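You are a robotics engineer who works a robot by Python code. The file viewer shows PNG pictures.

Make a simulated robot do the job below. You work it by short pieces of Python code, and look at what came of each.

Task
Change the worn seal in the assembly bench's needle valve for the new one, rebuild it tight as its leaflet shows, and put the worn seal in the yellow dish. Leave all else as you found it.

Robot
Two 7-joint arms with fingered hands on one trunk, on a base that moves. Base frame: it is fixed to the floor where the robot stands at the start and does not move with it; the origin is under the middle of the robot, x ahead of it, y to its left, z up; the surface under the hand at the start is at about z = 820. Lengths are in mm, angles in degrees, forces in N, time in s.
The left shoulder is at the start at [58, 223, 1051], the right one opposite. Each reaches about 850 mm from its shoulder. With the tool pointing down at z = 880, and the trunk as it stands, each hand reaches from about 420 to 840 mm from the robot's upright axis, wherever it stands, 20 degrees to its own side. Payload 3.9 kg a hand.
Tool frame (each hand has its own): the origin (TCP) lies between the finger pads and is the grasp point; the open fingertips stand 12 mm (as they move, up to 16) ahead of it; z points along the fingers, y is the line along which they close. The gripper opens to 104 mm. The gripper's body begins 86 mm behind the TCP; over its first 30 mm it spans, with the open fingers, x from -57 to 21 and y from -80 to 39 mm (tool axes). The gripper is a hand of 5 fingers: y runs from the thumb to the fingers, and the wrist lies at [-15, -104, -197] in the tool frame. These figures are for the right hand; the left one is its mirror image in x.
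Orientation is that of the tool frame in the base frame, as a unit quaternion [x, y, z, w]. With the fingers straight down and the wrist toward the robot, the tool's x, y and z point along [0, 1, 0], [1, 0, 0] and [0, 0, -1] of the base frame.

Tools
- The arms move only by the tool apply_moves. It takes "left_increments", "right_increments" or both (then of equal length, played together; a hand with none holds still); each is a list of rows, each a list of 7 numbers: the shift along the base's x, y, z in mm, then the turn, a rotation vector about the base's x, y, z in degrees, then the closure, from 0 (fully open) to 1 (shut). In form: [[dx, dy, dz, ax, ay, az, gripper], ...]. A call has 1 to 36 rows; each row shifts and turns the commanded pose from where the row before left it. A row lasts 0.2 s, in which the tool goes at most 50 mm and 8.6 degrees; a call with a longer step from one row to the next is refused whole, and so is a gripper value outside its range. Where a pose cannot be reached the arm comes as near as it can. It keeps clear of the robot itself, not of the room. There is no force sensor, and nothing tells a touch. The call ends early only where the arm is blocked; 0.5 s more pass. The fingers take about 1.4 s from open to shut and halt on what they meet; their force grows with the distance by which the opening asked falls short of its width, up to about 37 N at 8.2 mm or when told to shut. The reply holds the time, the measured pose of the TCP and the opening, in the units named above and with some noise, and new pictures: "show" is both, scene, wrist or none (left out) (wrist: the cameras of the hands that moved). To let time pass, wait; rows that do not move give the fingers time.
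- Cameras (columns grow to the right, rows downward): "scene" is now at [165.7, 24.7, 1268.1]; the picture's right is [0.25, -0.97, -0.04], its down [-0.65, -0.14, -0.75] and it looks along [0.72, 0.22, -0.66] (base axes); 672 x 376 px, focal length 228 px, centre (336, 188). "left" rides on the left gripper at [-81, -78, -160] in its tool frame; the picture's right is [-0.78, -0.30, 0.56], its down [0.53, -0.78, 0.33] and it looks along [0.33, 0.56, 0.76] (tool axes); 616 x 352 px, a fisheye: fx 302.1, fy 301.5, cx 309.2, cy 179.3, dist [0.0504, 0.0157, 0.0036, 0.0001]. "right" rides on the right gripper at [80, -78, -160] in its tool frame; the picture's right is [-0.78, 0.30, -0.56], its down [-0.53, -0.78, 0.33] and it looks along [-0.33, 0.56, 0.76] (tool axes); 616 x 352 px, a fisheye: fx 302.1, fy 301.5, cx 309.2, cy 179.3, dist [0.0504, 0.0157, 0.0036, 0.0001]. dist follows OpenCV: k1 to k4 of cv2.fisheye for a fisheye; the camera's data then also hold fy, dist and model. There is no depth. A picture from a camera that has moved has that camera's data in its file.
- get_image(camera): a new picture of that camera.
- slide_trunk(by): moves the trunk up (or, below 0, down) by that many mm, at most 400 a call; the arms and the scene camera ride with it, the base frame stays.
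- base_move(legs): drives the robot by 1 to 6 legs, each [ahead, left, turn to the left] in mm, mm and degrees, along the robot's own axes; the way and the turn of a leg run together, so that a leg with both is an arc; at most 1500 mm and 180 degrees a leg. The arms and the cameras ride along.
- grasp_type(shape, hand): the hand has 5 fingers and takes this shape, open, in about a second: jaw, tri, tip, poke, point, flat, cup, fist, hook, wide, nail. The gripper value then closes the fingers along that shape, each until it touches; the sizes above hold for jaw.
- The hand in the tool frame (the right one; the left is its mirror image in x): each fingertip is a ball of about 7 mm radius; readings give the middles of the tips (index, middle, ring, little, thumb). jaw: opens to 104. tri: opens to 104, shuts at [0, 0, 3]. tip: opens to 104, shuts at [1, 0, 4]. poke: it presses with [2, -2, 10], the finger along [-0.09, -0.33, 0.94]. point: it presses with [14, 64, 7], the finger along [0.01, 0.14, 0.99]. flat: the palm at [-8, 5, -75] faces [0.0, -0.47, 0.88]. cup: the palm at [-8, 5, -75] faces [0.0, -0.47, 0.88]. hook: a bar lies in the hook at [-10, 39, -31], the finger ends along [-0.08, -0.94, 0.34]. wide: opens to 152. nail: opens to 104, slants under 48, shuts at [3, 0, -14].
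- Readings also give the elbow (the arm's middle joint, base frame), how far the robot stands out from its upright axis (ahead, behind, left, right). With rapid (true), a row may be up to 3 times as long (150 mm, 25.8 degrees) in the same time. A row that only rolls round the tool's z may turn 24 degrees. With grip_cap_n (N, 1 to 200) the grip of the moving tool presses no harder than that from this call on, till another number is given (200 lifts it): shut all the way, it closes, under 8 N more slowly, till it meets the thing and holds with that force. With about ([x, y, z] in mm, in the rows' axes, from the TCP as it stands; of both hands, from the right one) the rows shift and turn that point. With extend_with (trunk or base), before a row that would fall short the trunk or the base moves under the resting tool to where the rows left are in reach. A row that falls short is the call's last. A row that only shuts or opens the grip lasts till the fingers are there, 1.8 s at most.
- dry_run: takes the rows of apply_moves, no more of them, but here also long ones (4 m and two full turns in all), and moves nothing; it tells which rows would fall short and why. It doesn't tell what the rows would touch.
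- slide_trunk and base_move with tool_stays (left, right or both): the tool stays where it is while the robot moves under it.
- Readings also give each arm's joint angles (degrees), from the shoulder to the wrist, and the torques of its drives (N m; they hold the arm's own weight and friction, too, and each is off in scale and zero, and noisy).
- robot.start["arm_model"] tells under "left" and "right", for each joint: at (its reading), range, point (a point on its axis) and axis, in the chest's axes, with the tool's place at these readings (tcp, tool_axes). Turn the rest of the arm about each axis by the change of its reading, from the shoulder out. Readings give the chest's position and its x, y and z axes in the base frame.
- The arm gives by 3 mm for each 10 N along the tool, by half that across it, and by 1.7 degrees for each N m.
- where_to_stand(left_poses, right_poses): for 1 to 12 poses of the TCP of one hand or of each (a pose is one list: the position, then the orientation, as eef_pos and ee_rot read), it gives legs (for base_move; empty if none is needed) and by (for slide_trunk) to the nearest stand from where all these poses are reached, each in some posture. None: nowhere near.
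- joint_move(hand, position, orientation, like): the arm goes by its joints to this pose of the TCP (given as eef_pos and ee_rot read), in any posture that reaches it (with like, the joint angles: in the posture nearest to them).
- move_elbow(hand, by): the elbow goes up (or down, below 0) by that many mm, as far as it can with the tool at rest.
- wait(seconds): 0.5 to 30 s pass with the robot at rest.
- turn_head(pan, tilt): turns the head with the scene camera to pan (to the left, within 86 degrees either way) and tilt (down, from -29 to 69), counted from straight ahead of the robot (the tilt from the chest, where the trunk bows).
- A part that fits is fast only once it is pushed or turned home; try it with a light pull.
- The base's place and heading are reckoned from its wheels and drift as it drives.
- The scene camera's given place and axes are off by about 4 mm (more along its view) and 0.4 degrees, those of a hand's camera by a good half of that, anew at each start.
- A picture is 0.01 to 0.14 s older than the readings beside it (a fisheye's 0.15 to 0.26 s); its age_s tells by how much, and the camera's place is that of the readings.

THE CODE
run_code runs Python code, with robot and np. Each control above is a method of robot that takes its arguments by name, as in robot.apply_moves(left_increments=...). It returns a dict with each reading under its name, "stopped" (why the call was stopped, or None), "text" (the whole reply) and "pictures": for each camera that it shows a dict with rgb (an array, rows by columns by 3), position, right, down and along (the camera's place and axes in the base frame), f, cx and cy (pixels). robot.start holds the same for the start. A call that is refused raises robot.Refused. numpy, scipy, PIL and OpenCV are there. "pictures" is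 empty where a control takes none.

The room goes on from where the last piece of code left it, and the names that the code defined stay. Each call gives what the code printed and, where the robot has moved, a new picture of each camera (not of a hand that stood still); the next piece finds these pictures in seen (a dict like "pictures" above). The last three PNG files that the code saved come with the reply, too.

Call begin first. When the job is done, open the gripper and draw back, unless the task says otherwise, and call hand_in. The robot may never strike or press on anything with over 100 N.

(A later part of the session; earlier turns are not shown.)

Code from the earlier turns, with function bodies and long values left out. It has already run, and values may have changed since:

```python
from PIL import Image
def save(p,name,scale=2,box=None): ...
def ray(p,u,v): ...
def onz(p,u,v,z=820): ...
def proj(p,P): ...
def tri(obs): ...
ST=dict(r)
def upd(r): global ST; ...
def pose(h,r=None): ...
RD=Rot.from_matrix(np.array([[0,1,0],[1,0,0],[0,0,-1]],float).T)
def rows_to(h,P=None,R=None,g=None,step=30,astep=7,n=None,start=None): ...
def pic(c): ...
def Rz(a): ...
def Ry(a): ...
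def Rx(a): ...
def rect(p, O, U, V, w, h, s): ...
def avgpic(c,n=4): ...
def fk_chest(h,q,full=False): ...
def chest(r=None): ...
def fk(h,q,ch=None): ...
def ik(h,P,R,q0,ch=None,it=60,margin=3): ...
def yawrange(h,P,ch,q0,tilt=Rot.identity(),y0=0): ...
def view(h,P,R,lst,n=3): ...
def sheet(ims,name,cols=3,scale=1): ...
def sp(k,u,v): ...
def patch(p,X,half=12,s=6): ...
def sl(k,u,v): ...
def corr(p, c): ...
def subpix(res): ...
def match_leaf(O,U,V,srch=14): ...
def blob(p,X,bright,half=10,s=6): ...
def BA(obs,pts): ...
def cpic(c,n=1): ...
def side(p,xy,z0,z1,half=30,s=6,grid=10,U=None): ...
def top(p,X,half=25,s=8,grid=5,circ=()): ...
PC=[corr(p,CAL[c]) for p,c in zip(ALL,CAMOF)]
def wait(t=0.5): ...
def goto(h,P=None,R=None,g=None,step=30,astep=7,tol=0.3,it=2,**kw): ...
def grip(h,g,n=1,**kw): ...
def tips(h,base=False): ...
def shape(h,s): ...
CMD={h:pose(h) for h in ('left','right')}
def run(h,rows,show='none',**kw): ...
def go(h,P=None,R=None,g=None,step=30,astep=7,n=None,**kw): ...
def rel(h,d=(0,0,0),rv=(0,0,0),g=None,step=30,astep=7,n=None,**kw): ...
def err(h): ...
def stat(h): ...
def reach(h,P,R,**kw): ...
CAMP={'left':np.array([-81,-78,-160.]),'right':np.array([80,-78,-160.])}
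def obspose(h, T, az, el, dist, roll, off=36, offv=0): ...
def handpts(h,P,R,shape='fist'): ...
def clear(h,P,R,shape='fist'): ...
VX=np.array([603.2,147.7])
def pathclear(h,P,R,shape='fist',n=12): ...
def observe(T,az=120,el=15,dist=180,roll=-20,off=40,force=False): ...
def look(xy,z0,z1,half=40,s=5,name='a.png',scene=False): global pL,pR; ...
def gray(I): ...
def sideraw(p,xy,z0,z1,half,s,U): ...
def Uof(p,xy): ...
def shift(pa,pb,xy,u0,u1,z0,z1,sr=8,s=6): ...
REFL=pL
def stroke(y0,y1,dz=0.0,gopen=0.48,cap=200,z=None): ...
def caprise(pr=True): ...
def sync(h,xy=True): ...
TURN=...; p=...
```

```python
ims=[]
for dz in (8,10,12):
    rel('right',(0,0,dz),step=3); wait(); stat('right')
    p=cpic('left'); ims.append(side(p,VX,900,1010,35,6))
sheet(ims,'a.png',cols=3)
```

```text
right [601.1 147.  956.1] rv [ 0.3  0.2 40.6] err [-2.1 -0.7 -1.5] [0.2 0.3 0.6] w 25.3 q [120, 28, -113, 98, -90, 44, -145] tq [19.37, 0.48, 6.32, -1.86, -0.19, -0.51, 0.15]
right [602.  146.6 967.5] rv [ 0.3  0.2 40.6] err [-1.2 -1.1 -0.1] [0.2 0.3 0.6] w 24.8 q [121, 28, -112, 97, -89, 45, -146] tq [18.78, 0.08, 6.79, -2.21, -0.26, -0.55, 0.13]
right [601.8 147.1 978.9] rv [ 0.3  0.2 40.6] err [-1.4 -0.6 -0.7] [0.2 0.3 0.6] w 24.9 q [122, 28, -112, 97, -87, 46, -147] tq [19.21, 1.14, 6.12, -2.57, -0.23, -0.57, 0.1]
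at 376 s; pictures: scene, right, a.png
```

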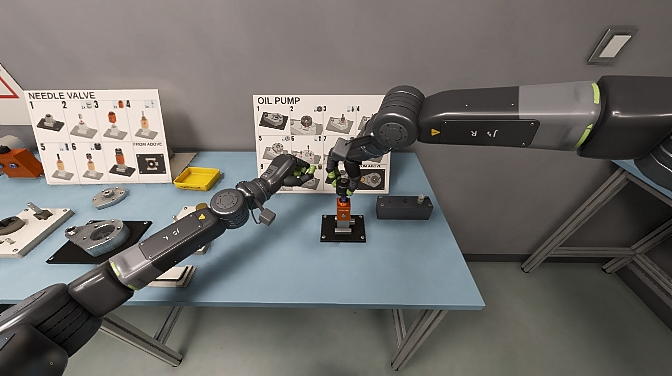

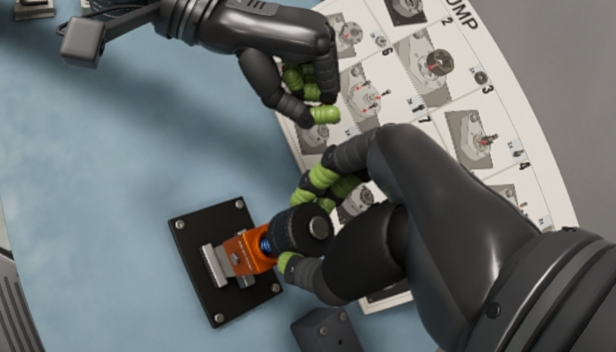

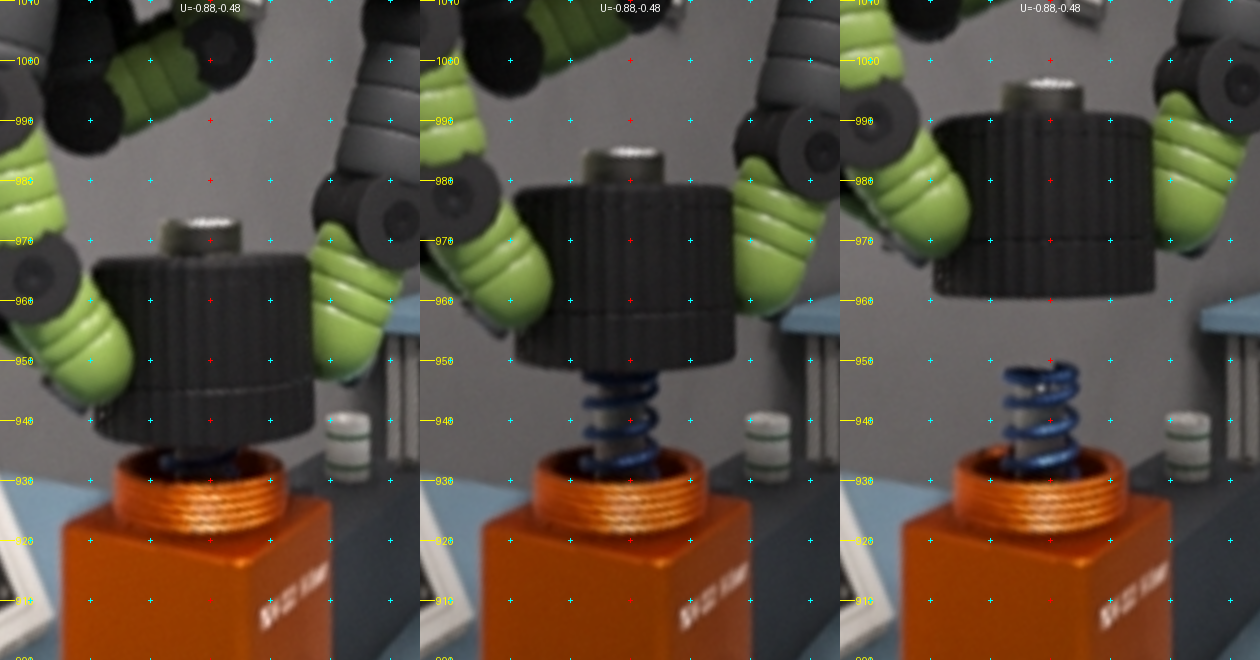

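```python
CAPXY=np.array([530.,30.])
rel('right',(0,0,20))
go('right',np.r_[CAPXY,990],Rz(15)*RD,step=20); 
print(reach('right',np.r_[CAPXY,838],Rz(15)*RD))
go('right',np.r_[CAPXY,850],step=20); wait(); stat('right')
pR=cpic('right'); save(pR,'a.png',2)
```

```text
(True, 'every row is in reach\nright fingertips at the last pose, as now bent (base frame): [[546.0, 43.0, 833.0], [551.0, 27.0, 833.0], [532.0, 4.0, 902.0], [534.0, -8.0, 907.0], [509.0, 25.0, 834.0]]')
right [526.2  28.6 848.8] rv [ 0.1  0.1 15.7] err [-3.8 -1.4 -1.2] [0.1 0.1 0.7] w 25.0 q [115, 45, -125, 124, -132, 53, -97] tq [16.44, -0.84, 5.64, -0.41, -0.55, -0.11, 0.15]
at 382 s; pictures: scene, right, a.png
```

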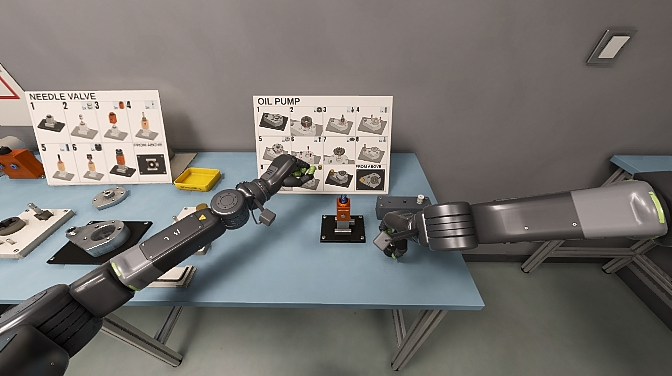

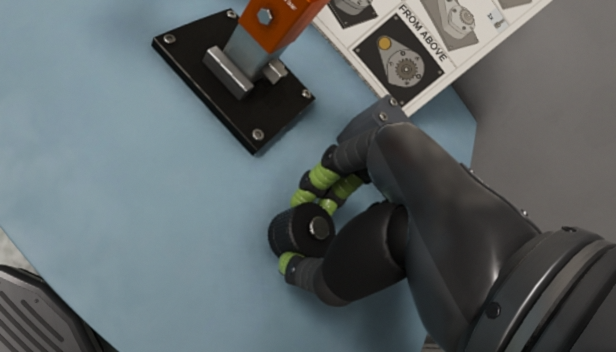

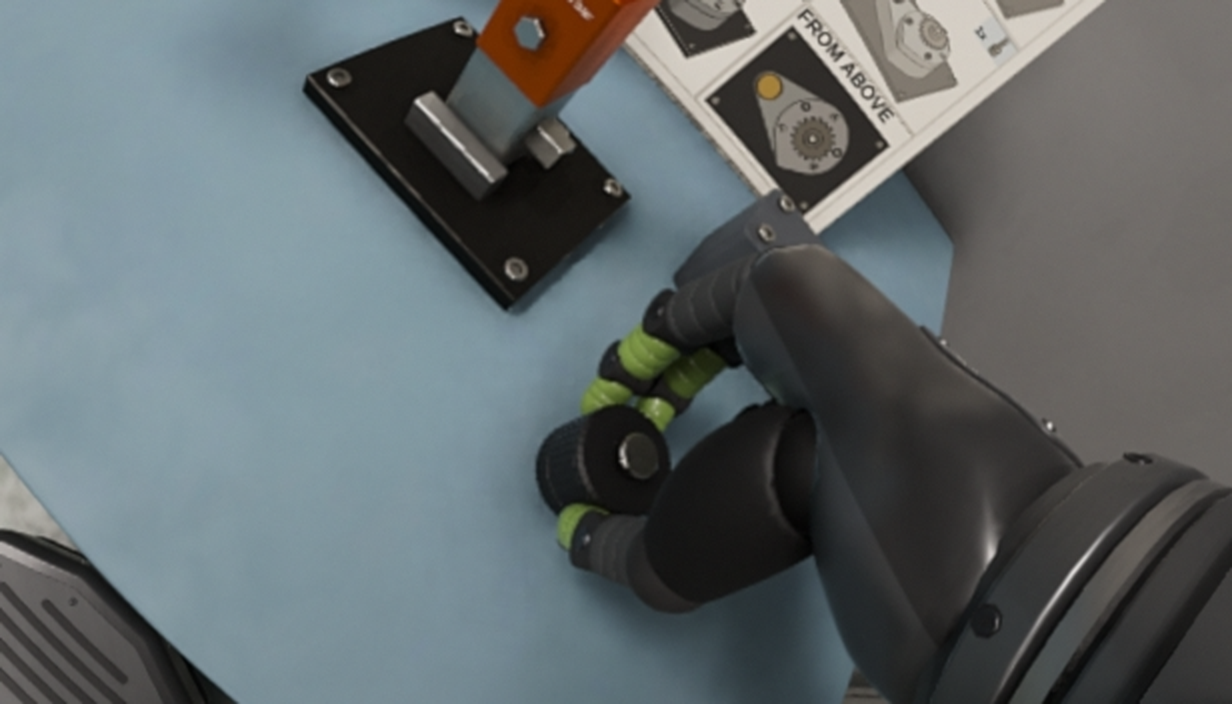

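```python
def wrench(h,tq0):
    P,Q,pts,axs=fk(h,ST[h+'_joint angles'])
    J=np.vstack([np.cross(axs,P-pts).T/1000,axs.T])
    d=np.array(ST[h+'_joint torques'])-tq0
    w=1/np.array([0.8,0.8,0.5,0.5,0.15,0.1,0.08])
    A=np.vstack([J.T*w[:,None],np.diag([0.01,0.01,0.01,8,8,8])])
    x=np.linalg.lstsq(A,np.r_[d*w,np.zeros(6)],rcond=None)[0]
    return -x   # what the world does to the hand
def tq(h): return np.array(ST[h+'_joint torques'])
def descend(h,ztarget,stepz=1.5,fmax=8,dxy=(0,0),pr=True):
    t0=tq(h); n=int(np.ceil((pose(h)[0][2]-ztarget)/stepz))
    for i in range(n):
        r=rel(h,(dxy[0],dxy[1],-stepz),n=1); w=wrench(h,t0)
        if pr: print(pose(h)[0],'err',err(h)[0].round(1),'F',w[:3].round(1))
        if r['stopped'] or w[2]>fmax: print('contact'); return True
    return False
sync('right')
descend('right',835)
```

```text
[526.7  28.3 845.7] err [ 0.5 -0.3 -1.6] F [-1.1 -0.8  2.3]
[529.4  28.7 846.4] err [3.2 0.1 0.6] F [-1.9 -0.6  3.2]
[529.1  28.3 844.8] err [ 2.9 -0.3  0.5] F [-0.7 -0.4  1.2]
[528.7  28.5 844.4] err [ 2.5 -0.1  1.6] F [ 0.9  0.7 -0.4]
[528.5  28.9 840.5] err [ 2.3  0.3 -0.8] F [ 0.  -0.3  1.2]
[529.3  29.3 838.6] err [ 3.1  0.7 -1.2] F [-1.2 -0.4  1.6]
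[528.8  29.5 836.4] err [ 2.6  0.9 -1.9] F [-0.2  0.2  0.3]
[526.9  30.2 837. ] err [0.7 1.6 0.2] F [-0.3  0.2  1.5]
[527.   30.3 836.8] err [0.8 1.7 1.5] F [0.4 0.1 2.3]
[527.   30.2 836.5] err [0.8 1.6 2.7] F [-1.2  0.2  8.3]
contact
at 386 s; pictures: scene, right
```

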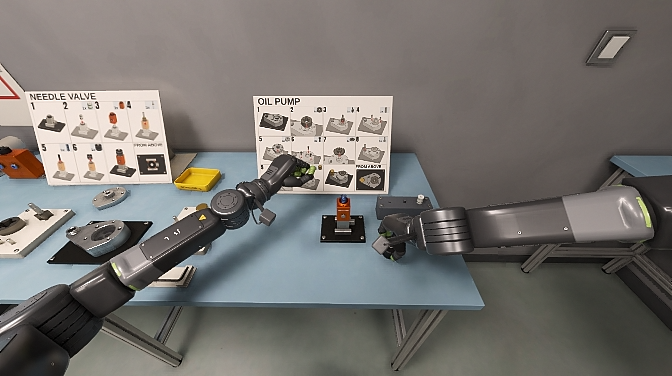

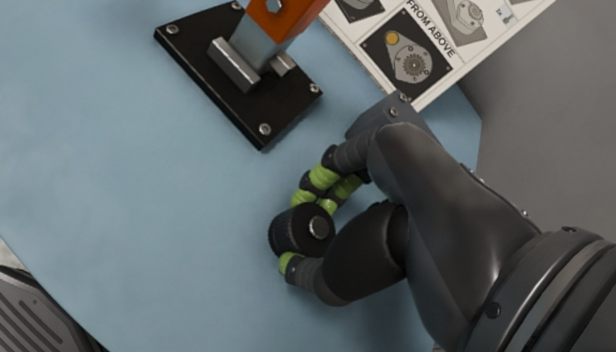

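```python
rel('right',(0,0,2),n=1); grip('right',0.45); wait(); CAPPOSE=pose('right'); print(CAPPOSE[0])
rel('right',(0,0,50),step=15); wait(); pCap=cpic('right')
go('right',np.r_[CMD['right'][0][:2],1000],step=30)
go('right',np.r_[VX,1000],Rz(30)*RD,g=0.68); 
go('right',np.r_[VX,968],step=12); wait(); stat('right')
look(VX,900,1000,35,7)
Image.fromarray(top(pCap,[527,30,855],30,8)).save('b.png')
```

```text
[527.7  28.6 834.5]
right [605.5 148.5 966.5] rv [-0.1 -0.1 30.4] err [ 2.3  0.8 -1.5] [-0.1 -0.1  0.4] w 31.7 q [121, 26, -113, 98, -97, 48, -130] tq [19.16, 0.96, 6.27, -2.55, -0.32, -0.41, 0.14]
at 395 s; pictures: scene, right, a.png, b.png
```

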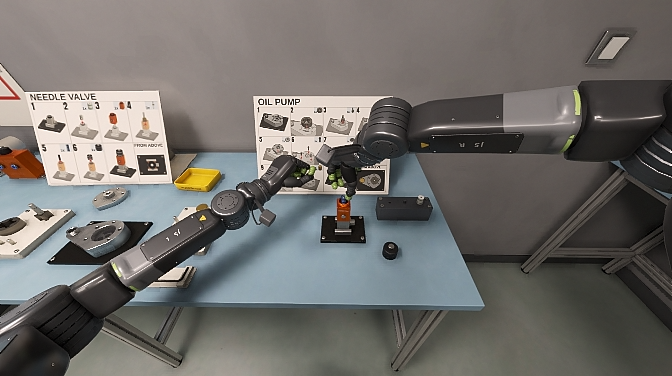

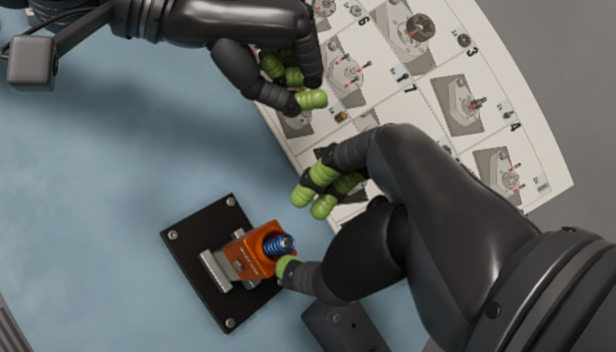

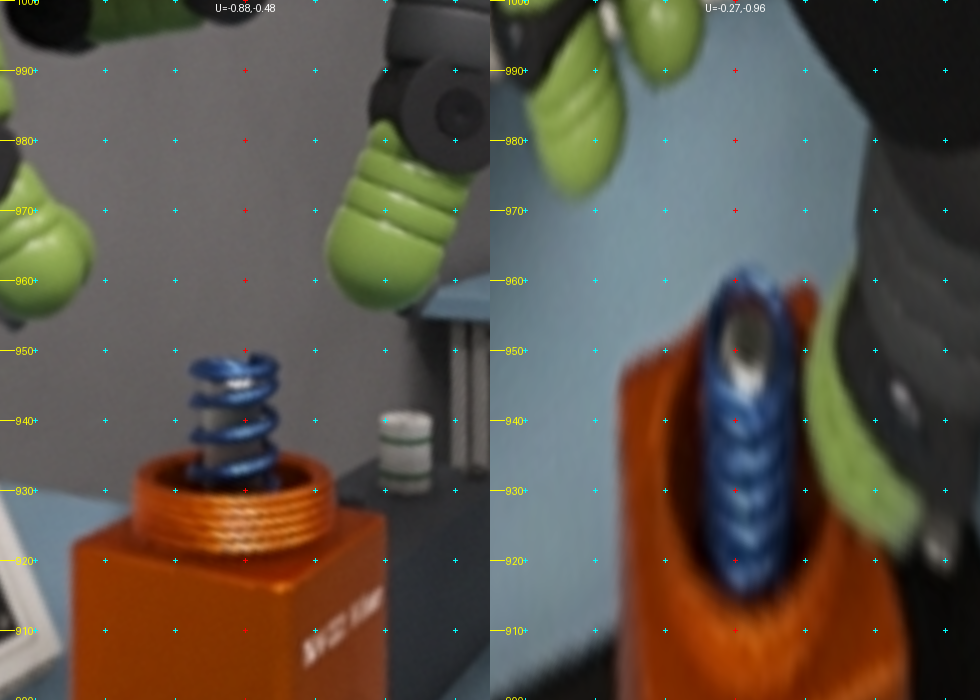

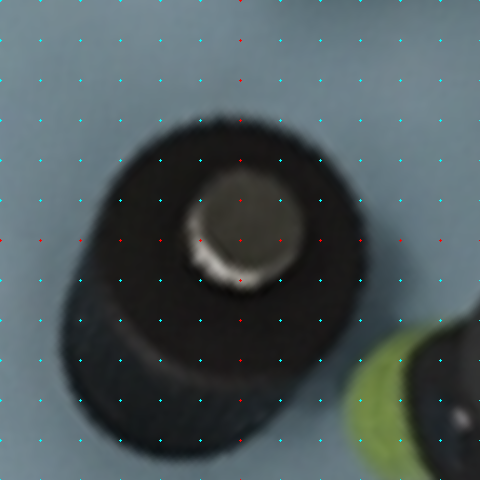

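```python
def settle(h,P,R=None,tol=0.6,tolz=None,it=8,pr=False):
    P=np.array(P,float); tolz=tolz or tol*1.5
    if R is not None: go(h,None,R)
    for i in range(it):
        e=P-pose(h)[0]
        if pr: print('  e',e)
        if np.hypot(*e[:2])<tol and abs(e[2])<tolz: return True
        gain=1.0 if np.linalg.norm(e)>3 else 0.7
        r=rel(h,e*gain,step=6); wait(0.5)
        if r['stopped']: return False
    print('settle left',P-pose(h)[0]); return False
AX=np.array([602.8,146.4])
def ytool(yaw): return np.array([np.cos(np.radians(yaw)),np.sin(np.radians(yaw))])
grip('right',0.74)
T=AX-1.6*ytool(30)
settle('right',np.r_[T,960],pr=True); settle('right',np.r_[T,946.8],pr=True); stat('right')
look(VX,900,1000,35,7)
```

```text
e [-4.19 -2.8  -6.6 ]
  e [-0.69  0.2  -1.7 ]
  e [-0.49 -0.5  -0.1 ]
  e [ 0.11 -0.2  -0.2 ]
  e [  0.11  -0.2  -13.4 ]
  e [-0.09  0.4  -0.6 ]
right [601.5 145.2 947.4] rv [-0.1 -0.2 30.4] err [3.2 0.7 0.7] [-0.  -0.3  0.4] w 27.9 q [120, 26, -114, 100, -101, 47, -127] tq [19.44, 1.36, 6.37, -1.86, -0.35, -0.39, 0.09]
at 401 s; pictures: scene, right, a.png
```

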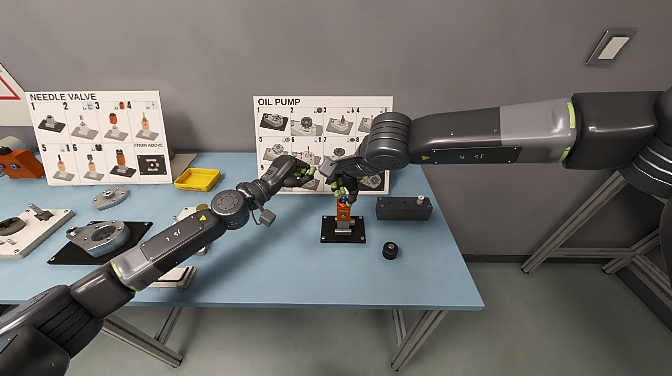

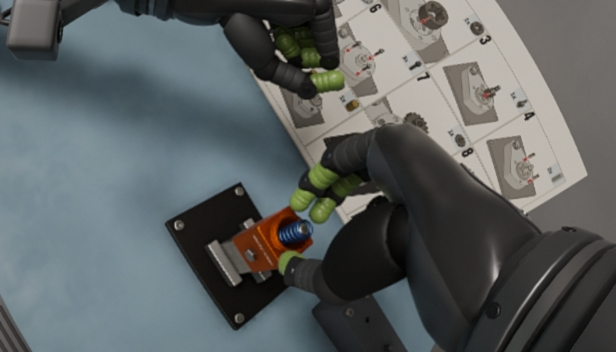

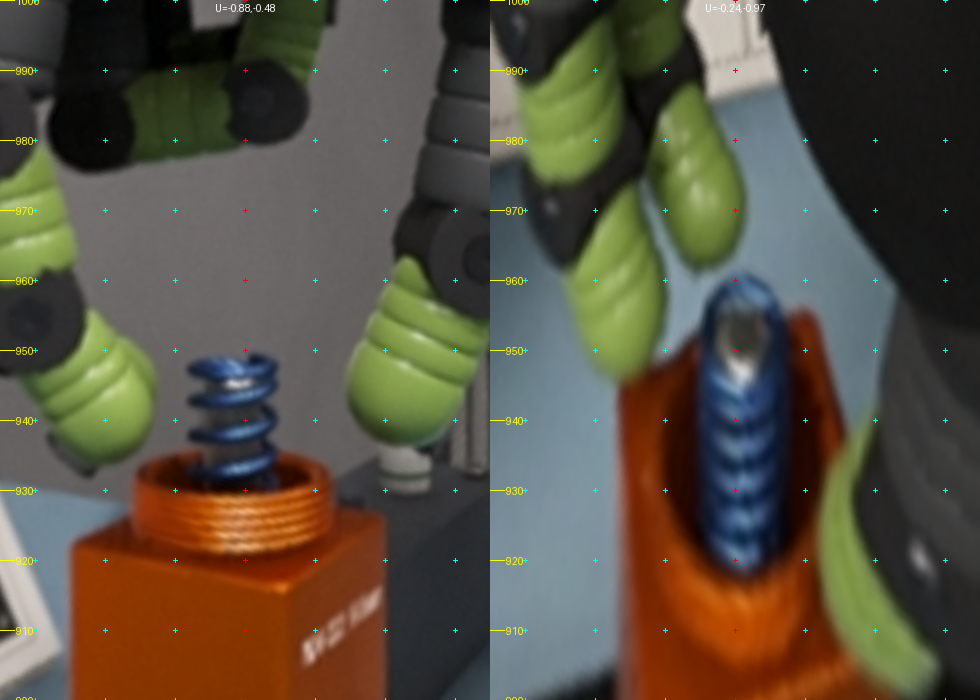

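```python
sync('right')
grip('right',1.0,grip_cap_n=6); wait(1.0); stat('right'); print(tips('right').tolist())
look(VX,900,1000,35,7,'a.png')
rel('right',(0,0,10),step=2.5); wait(); stat('right')
look(VX,900,1000,35,7,'b.png')
```

```text
right [601.9 145.2 947.2] rv [-0.1 -0.2 30.4] err [ 0.4  0.  -0.2] [-0.  -0.3  0.4] w 7.1 q [120, 26, -114, 100, -101, 47, -127] tq [18.14, 0.77, 5.46, -1.02, -0.07, -0.15, 0.06]
[[9.6, 9.3, 4.6], [-8.3, 7.7, 4.5], [-25.0, -4.5, -64.7], [-36.7, -5.4, -71.1], [-0.2, -11.9, 1.9]]
right [601.8 144.6 957.7] rv [-0.1 -0.2 30.4] err [ 0.3 -0.6  0.3] [-0.  -0.3  0.4] w 7.1 q [121, 26, -114, 100, -99, 48, -128] tq [18.51, 1.02, 5.82, -1.11, 0.0, -0.21, 0.11]
at 406 s; pictures: scene, right, a.png, b.png
```

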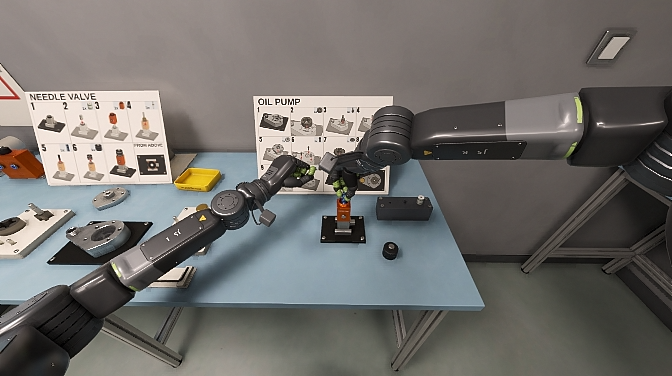

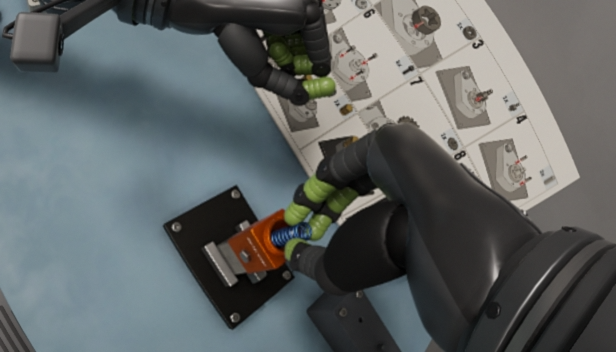

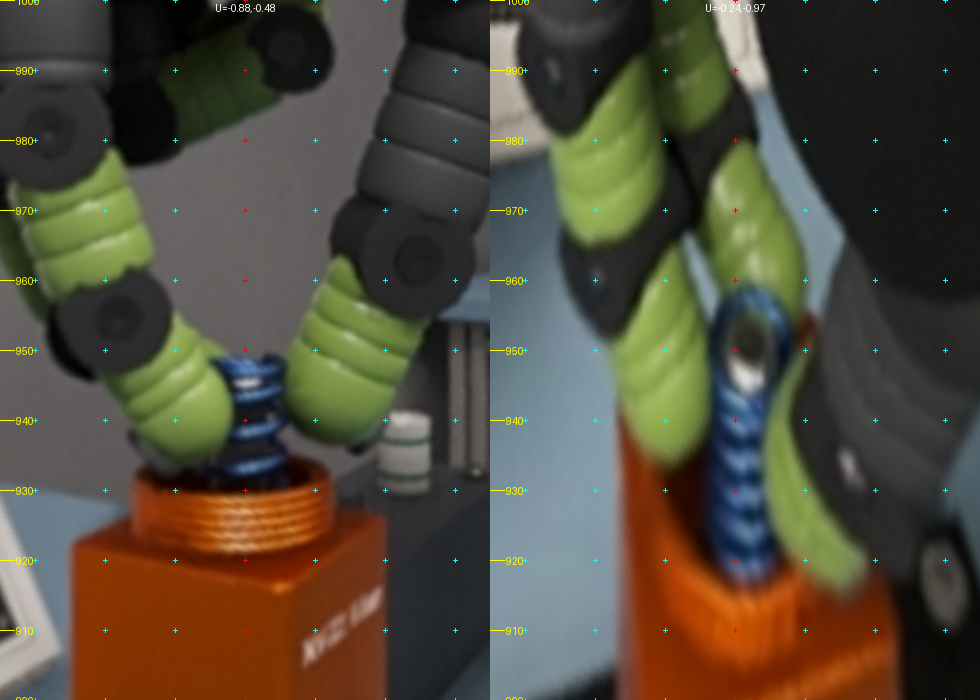

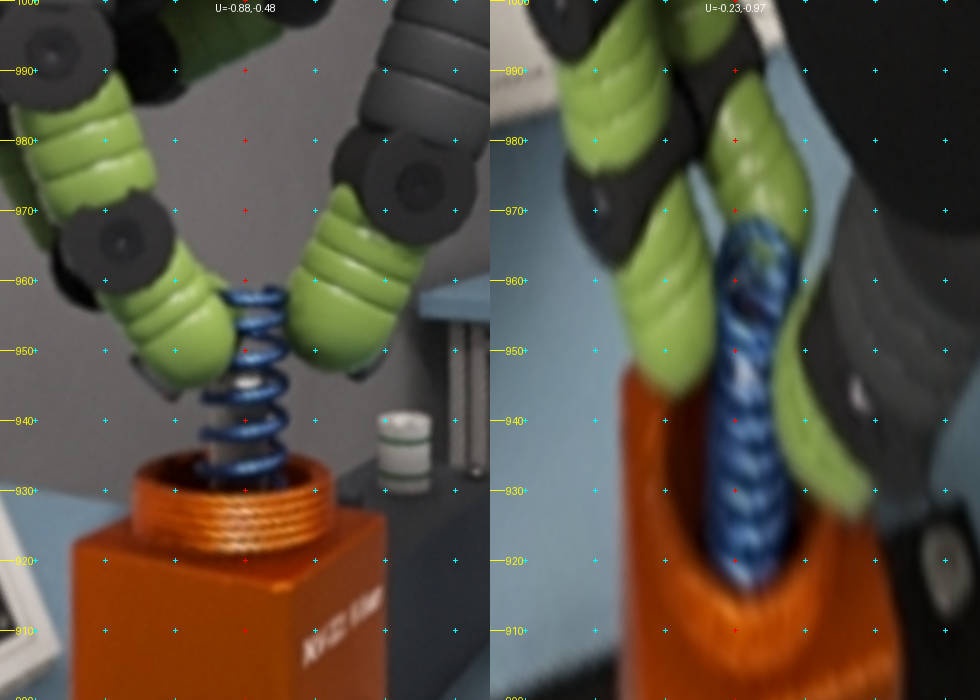

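```python
rel('right',np.r_[1.5*ytool(30),10],step=2.5); wait(); stat('right')
look(VX,900,1010,35,6,'a.png')
rel('right',(0,0,28),step=3); wait(); stat('right')
look(VX,900,1010,35,6,'b.png')
```

```text
right [602.  144.5 966.6] rv [-0.1 -0.2 30.4] err [-0.8 -1.5 -0.8] [-0.  -0.3  0.4] w 6.4 q [122, 26, -114, 100, -97, 48, -129] tq [18.72, 1.76, 5.99, -2.65, -0.3, -0.27, 0.05]
right [602.1 146.1 994.1] rv [-0.1 -0.2 30.4] err [-0.7  0.1 -1.3] [-0.  -0.3  0.4] w 6.3 q [124, 26, -112, 99, -93, 50, -132] tq [17.87, -0.06, 6.15, -2.13, -0.37, -0.38, 0.18]
at 410 s; pictures: scene, right, a.png, b.png
```

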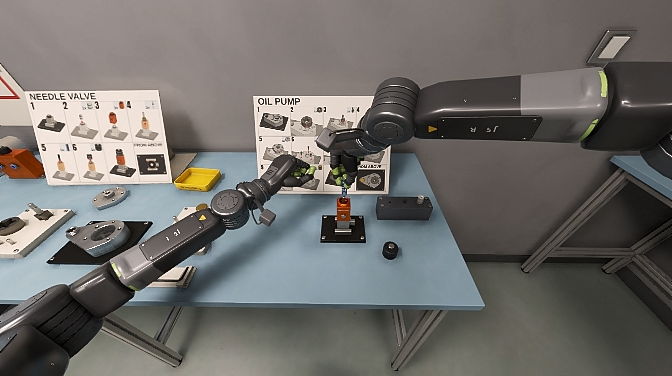

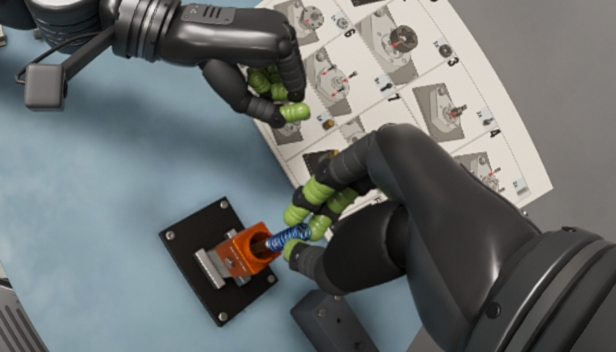

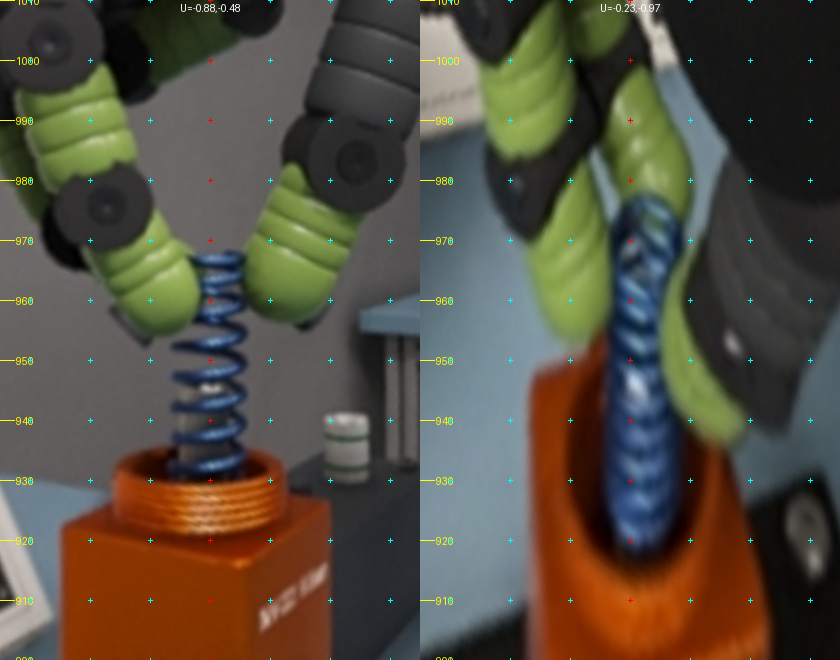

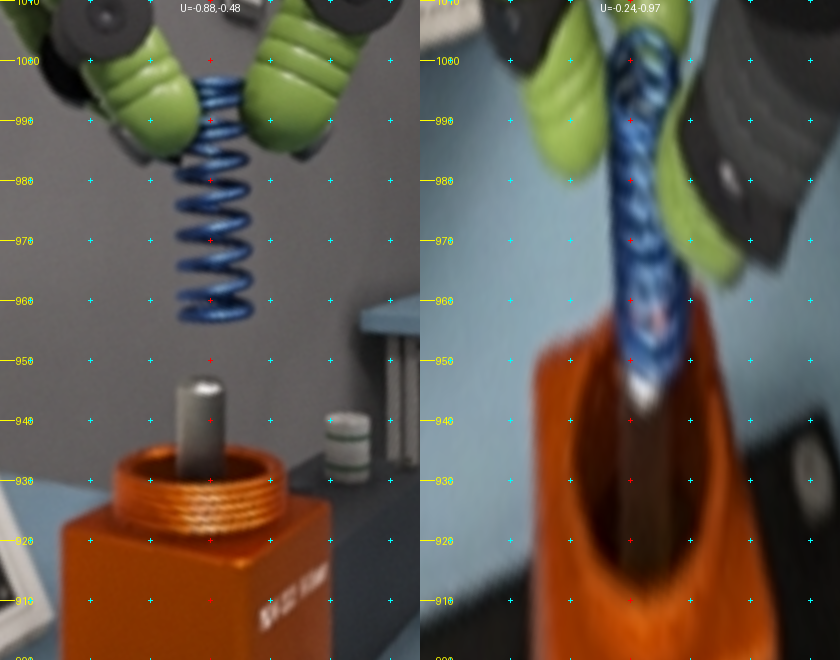

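```python
rel('right',(0,0,15),step=10)
PEG=np.array([663.1,-28.0]); HOLE=np.array([663.0,14.1]); NS=np.array([663.2,-70.1])
for az,el,dist,roll,off in [(140,12,280,-20,42),(145,15,270,-20,42),(150,15,260,-10,42),(150,18,280,0,42),(140,18,280,0,42),(135,15,300,-20,42),(150,15,300,-20,44)]:
    P,R=obspose('left',np.r_[HOLE-[0,20],890],az,el,dist,roll,off=off)
    print(az,el,dist,roll,P.round(),clear('left',P,R),pathclear('left',P,R),reach('left',P,R)[0])
sheet([side(PC[k],PEG,860,890,15,12,5) for k in (17,16,6,2)]+[top(PC[k],np.r_[PEG,877],15,12) for k in (1,4,8,3)],'b.png',cols=4)
```

```text
140 12 280 -20 [647. 180. 921.] {'table': 51, 'leaf': 120, 'axis': 12} {'table': 51, 'leaf': 67, 'axis': 12} True
145 15 270 -20 [640. 171. 926.] {'table': 58, 'leaf': 132, 'axis': 4} {'table': 58, 'leaf': 67, 'axis': 4} True
150 15 260 -10 [637. 159. 945.] {'table': 84, 'leaf': 151, 'axis': 9} {'table': 71, 'leaf': 67, 'axis': 4} True
150 18 280 0 [626. 158. 978.] {'table': 115, 'leaf': 179, 'axis': 3} {'table': 71, 'leaf': 67, 'axis': 3} True
140 18 280 0 [655. 162. 978.] {'table': 115, 'leaf': 143, 'axis': 3} {'table': 71, 'leaf': 67, 'axis': 3} True
135 15 300 -20 [651. 193. 933.] {'table': 65, 'leaf': 118, 'axis': 30} {'table': 65, 'leaf': 67, 'axis': 30} True
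150 15 300 -20 [599. 189. 937.] {'table': 69, 'leaf': 180, 'axis': 20} {'table': 69, 'leaf': 67, 'axis': 20} True
at 411 s; pictures: scene, right, b.png
```

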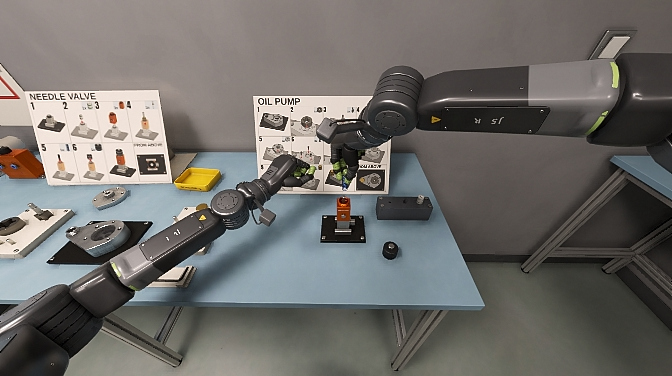

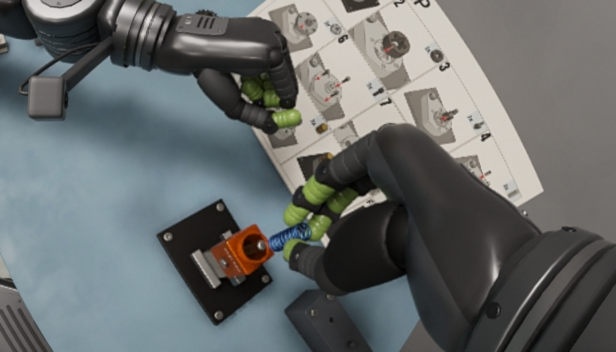

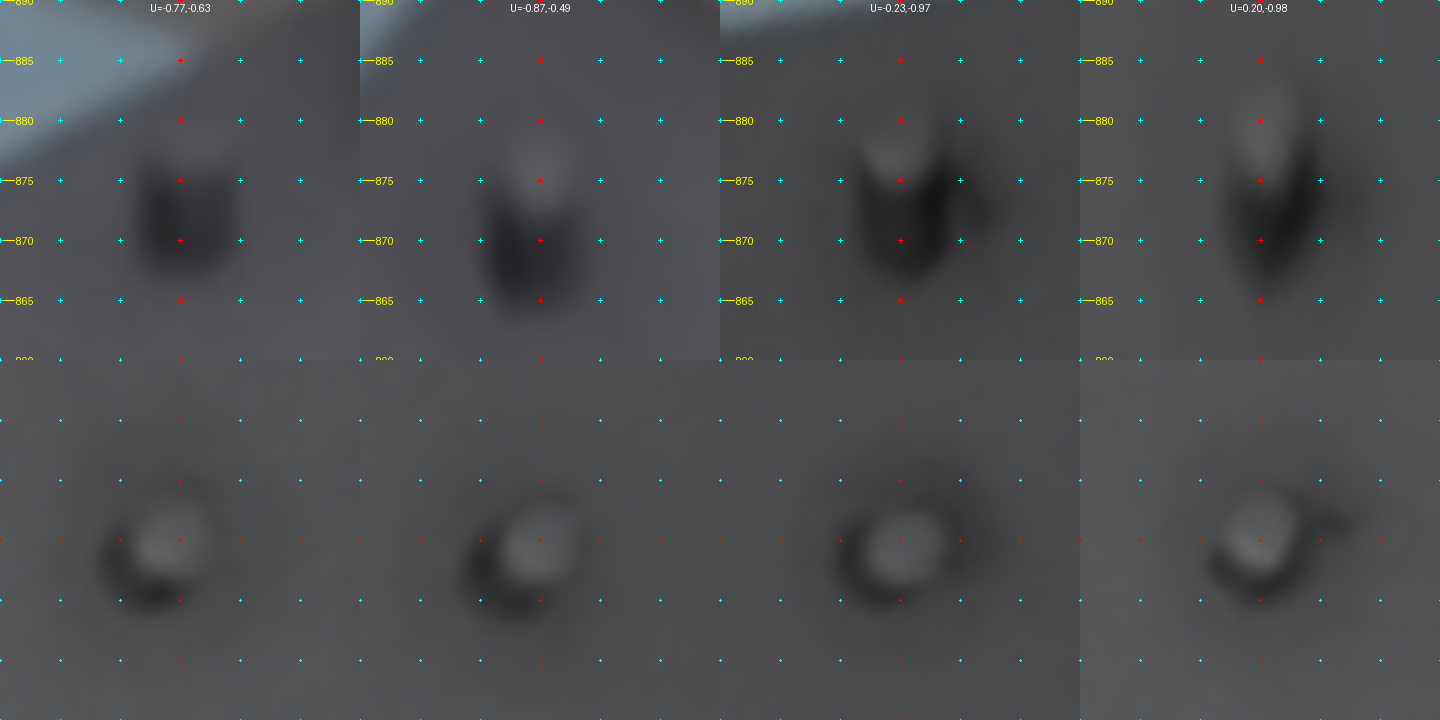

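```python
from scipy.spatial.distance import cdist
def hh(P,R,Pr,Rr): return round(cdist(handpts('left',P,R),handpts('right',Pr,Rr,'jaw')).min())
for az,el,dist,roll,off in [(97,18,270,0,40),(97,18,290,-10,40),(95,20,290,-10,36),(100,18,290,-10,40),(92,18,290,0,36),(95,22,280,-15,36),(95,22,300,-15,36)]:
    P,R=obspose('left',np.r_[HOLE,890],az,el,dist,roll,off=off)
    print(az,el,dist,roll,P.round(),(P+R.apply(CAMP['left'])).round(),clear('left',P,R),pathclear('left',P,R),reach('left',P,R)[0],hh(P,R,np.r_[HOLE,960],Rz(30)*RD),hh(P,R,np.r_[VX,1000],Rz(30)*RD))
```

```text
97 18 270 0 [769. 130. 970.] [632. 269. 973.] {'table': 108, 'leaf': -3, 'axis': 106} {'table': 71, 'leaf': -3, 'axis': 94} True 46 34
97 18 290 -10 [772. 156. 955.] [629. 288. 980.] {'table': 97, 'leaf': -10, 'axis': 123} {'table': 71, 'leaf': -10, 'axis': 98} True 73 52
95 20 290 -10 [768. 143. 951.] [639. 286. 989.] {'table': 94, 'leaf': -11, 'axis': 123} {'table': 71, 'leaf': -11, 'axis': 96} True 59 46
100 18 290 -10 [764. 161. 955.] [615. 286. 980.] {'table': 97, 'leaf': 0, 'axis': 118} {'table': 71, 'leaf': 0, 'axis': 97} True 74 47
92 18 290 0 [770. 133. 966.] [653. 290. 980.] {'table': 106, 'leaf': -12, 'axis': 124} {'table': 71, 'leaf': -12, 'axis': 96} False 52 38
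95 22 280 -15 [770. 136. 942.] [640. 273. 995.] {'table': 84, 'leaf': -13, 'axis': 112} {'table': 71, 'leaf': -13, 'axis': 94} True 55 47
95 22 300 -15 [768. 154. 949.] [ 639.  291. 1002.] {'table': 91, 'leaf': -8, 'axis': 126} {'table': 71, 'leaf': -8, 'axis': 97} True 69 52
at 411 s; pictures: scene
```

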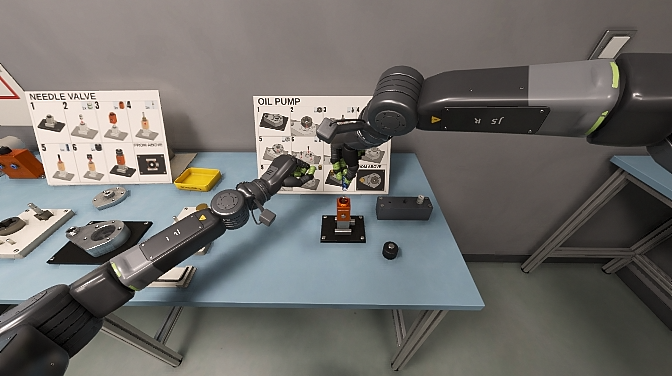

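```python
for az,el,dist,roll,off in [(100,18,270,20,40),(100,18,280,30,40),(97,18,280,30,40),(97,15,280,40,40),(100,15,260,30,42),(103,20,290,15,40),(95,15,280,45,40),(105,26,280,10,40)]:
    P,R=obspose('left',np.r_[HOLE,890],az,el,dist,roll,off=off)
    print(az,el,dist,roll,P.round(),(P+R.apply(CAMP['left'])).round(),clear('left',P,R),pathclear('left',P,R),reach('left',P,R)[0],hh(P,R,np.r_[HOLE,960],Rz(30)*RD),hh(P,R,np.r_[VX,1000],Rz(30)*RD))
```

```text
100 18 270 20 [ 743.  120. 1006.] [618. 267. 973.] {'table': 130, 'leaf': 39, 'axis': 63} {'table': 71, 'leaf': 39, 'axis': 63} True 32 1
100 18 280 30 [ 726.  121. 1024.] [617. 276. 977.] {'table': 135, 'leaf': 65, 'axis': 45} {'table': 71, 'leaf': 59, 'axis': 45} True 38 6
97 18 280 30 [ 732.  118. 1024.] [631. 278. 977.] {'table': 135, 'leaf': 58, 'axis': 52} {'table': 71, 'leaf': 54, 'axis': 52} True 35 5
97 15 280 40 [ 713.  119. 1031.] [630. 283. 962.] {'table': 122, 'leaf': 81, 'axis': 37} {'table': 71, 'leaf': 64, 'axis': 37} True 43 6
100 15 260 30 [ 729.  112. 1020.] [619. 261. 957.] {'table': 115, 'leaf': 59, 'axis': 42} {'table': 71, 'leaf': 56, 'axis': 42} True 31 5
103 20 290 15 [ 740.  142. 1007.] [602. 280. 989.] {'table': 141, 'leaf': 45, 'axis': 69} {'table': 71, 'leaf': 45, 'axis': 69} True 50 8
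95 15 280 45 [ 707.  115. 1036.] [639. 284. 962.] {'table': 120, 'leaf': 90, 'axis': 31} {'table': 71, 'leaf': 65, 'axis': 31} True 42 7
105 26 280 10 [ 746.  129. 1005.] [ 598.  257. 1013.] {'table': 144, 'leaf': 44, 'axis': 64} {'table': 71, 'leaf': 44, 'axis': 64} True 32 9
at 411 s; pictures: scene
```

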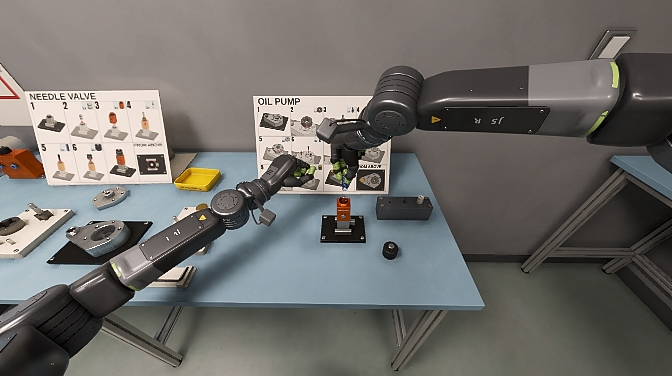

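```python
print(reach('right',np.r_[PEG,1000],Rz(30)*RD)[0],reach('right',np.r_[PEG,910],Rz(30)*RD))
go('right',np.r_[PEG+[1.1,1.5],1005],step=15); go('right',np.r_[PEG+[1.1,1.5],935],step=15); wait(); stat('right')
def obs_holder(): return observe(np.r_[HOLE,890],98,18,285,20,40)
def obs_valve(z=930): return observe(np.r_[VX,z])
obs_holder(); stat('left')
settle('right',np.r_[PEG+[1.1,1.5],922]); stat('right')
look(PEG,860,930,25,9)
```

```text
True (True, 'every row is in reach\nright fingertips at the last pose, as now bent (base frame): [[666.0, -16.0, 905.0], [674.0, -33.0, 905.0], [673.0, -52.0, 974.0], [677.0, -63.0, 980.0], [653.0, -35.0, 907.0]]')
right [663.7 -26.  933.9] rv [ 0.  -0.2 30.4] err [-0.5  0.5 -1.1] [ 0.  -0.2  0.4] w 5.3 q [114, 45, -113, 90, -87, 45, -163] tq [19.26, -1.42, 7.09, -0.84, -0.06, -0.63, 0.14]
obs [ 744.  131. 1010.] {'table': 71, 'leaf': 38, 'axis': 72} True
left [ 743.   131.4 1011.3] rv [-19.8 -69.4 -79.7] err [-1.4  0.6  0.9] [ 0.3 -0.1  0.3] w 96.1 q [72, 8, -38, 42, -47, 62, 69] tq [17.1, -0.59, 2.44, 4.74, 1.39, -0.16, 0.08]
right [664.5 -26.  922.4] rv [ 0.   0.2 30.9] err [-0.1 -0.9 -1. ] [-0.   0.2  0.9] w 6.4 q [115, 45, -115, 90, -87, 43, -164] tq [18.79, -1.8, 6.27, -1.4, -0.1, -0.56, 0.13]
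at 428 s; pictures: scene, right, left, a.png
```

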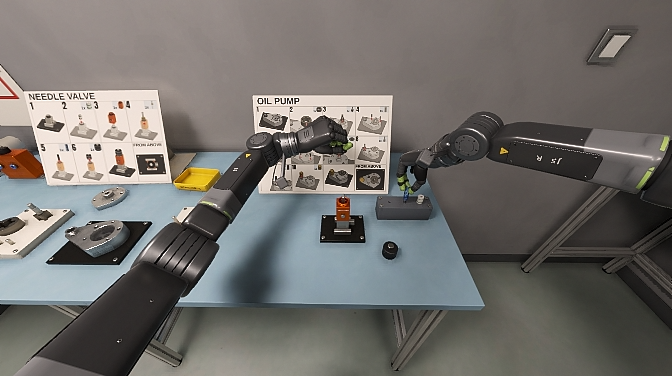

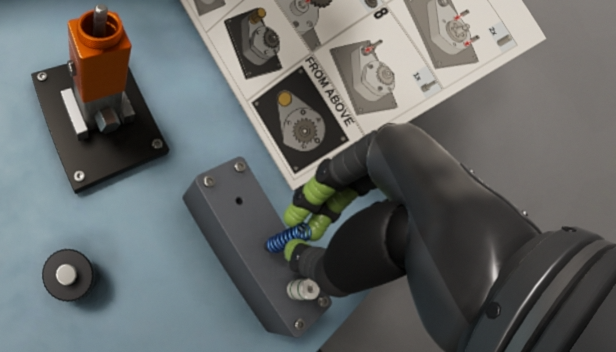

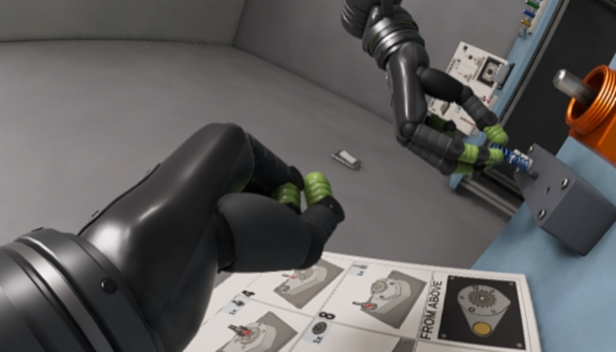

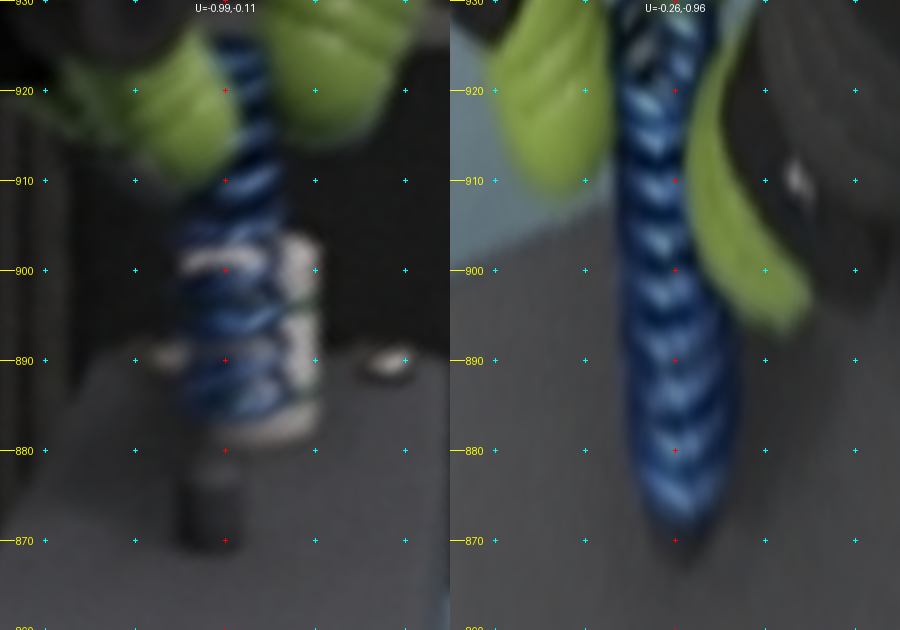

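```python
def look(xy,z0,z1,half=40,s=5,name='a.png',gam=1.0,grid=10,cams=('left','right')):
    global pL,pR
    ims=[]
    for c in cams:
        p=cpic(c)
        if c=='left': pL=p
        else: pR=p
        q=dict(p); q['rgb']=(255*(p['rgb']/255.)**gam).astype(np.uint8)
        ims.append(side(q,xy,z0,z1,half,s,grid))
    sheet(ims,name,cols=len(ims))
settle('right',[667.1,-26.9,919.5]); stat('right')
look(PEG,860,930,25,9,gam=0.6,grid=5)
```

```text
right [666.6 -26.7 919. ] rv [ 0.   0.2 30.9] err [-0.6 -0.7 -1.5] [-0.   0.2  0.9] w 6.5 q [114, 45, -115, 90, -87, 42, -164] tq [19.52, -1.2, 6.34, -1.51, -0.13, -0.56, 0.15]
at 429 s; pictures: scene, right, a.png
```

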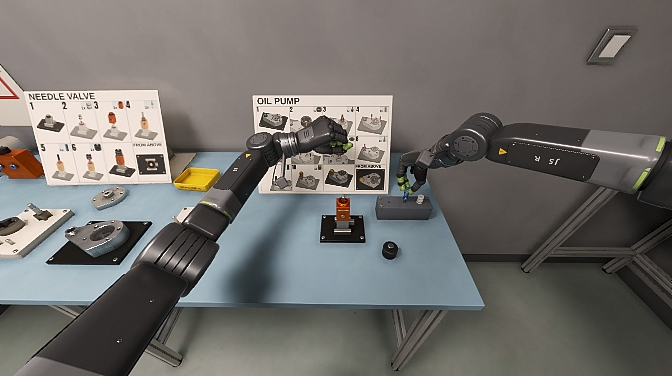

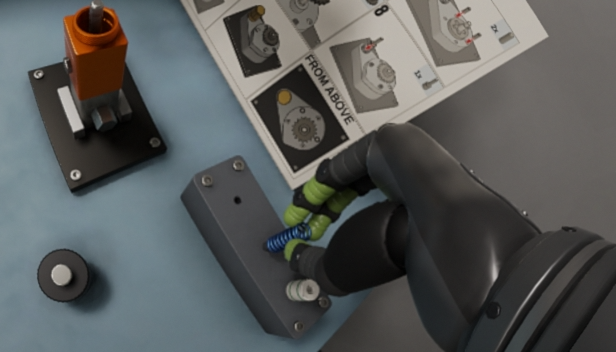

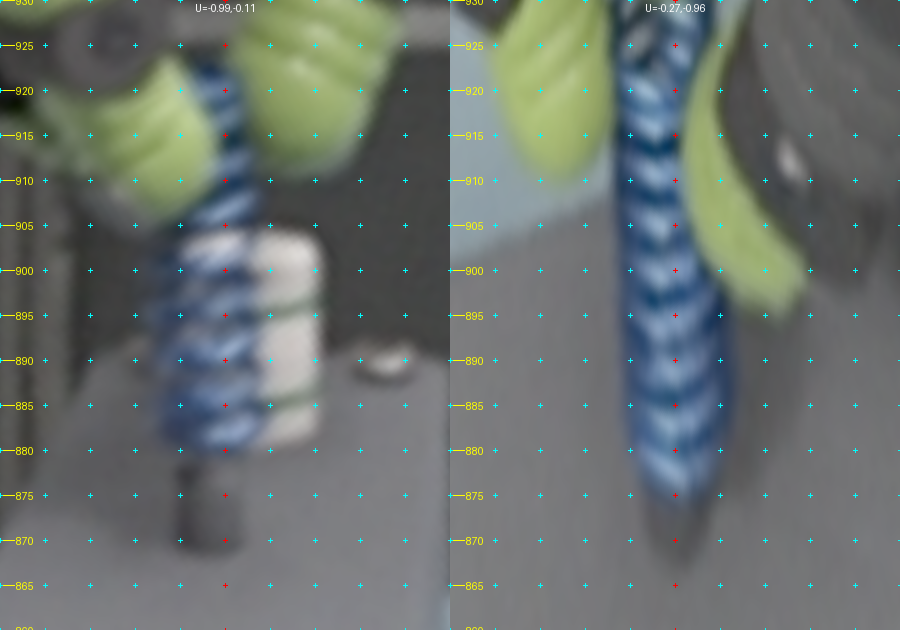

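```python
descend('right',908,stepz=1.5,fmax=6); wait(); stat('right')
look(PEG,860,930,25,9,gam=0.6,grid=5)
```

```text
[667.4 -26.5 918.5] err [ 0.2 -0.5 -0.5] F [-0.1  0.1 -0.3]
[666.1 -28.5 916.5] err [-1.1 -2.5 -1. ] F [-0.3 -0.7  1. ]
[666.4 -27.9 914.9] err [-0.8 -1.9 -1.1] F [-0.6  0.2 -0.2]
[666.4 -28.  913.4] err [-0.8 -2.  -1.1] F [ 0.5 -0.5 -0.5]
[666.2 -27.5 911.7] err [-1.  -1.5 -1.3] F [-0.2 -0.5  0. ]
[666.6 -27.4 911. ] err [-0.6 -1.4 -0.5] F [ 0.2 -0.4 -0.3]
[666.4 -29.  908.8] err [-0.8 -3.  -1.2] F [-0.1 -1.1  0.6]
[667.6 -27.8 909.2] err [ 0.4 -1.8  0.7] F [-0.8 -0.2  1.6]
right [667.6 -27.9 909.2] rv [ 0.   0.2 30.9] err [ 0.4 -1.9  0.7] [-0.   0.2  0.9] w 4.9 q [113, 45, -115, 90, -88, 41, -164] tq [18.41, -1.72, 5.91, -1.25, -0.05, -0.47, 0.11]
at 434 s; pictures: scene, right, a.png
```

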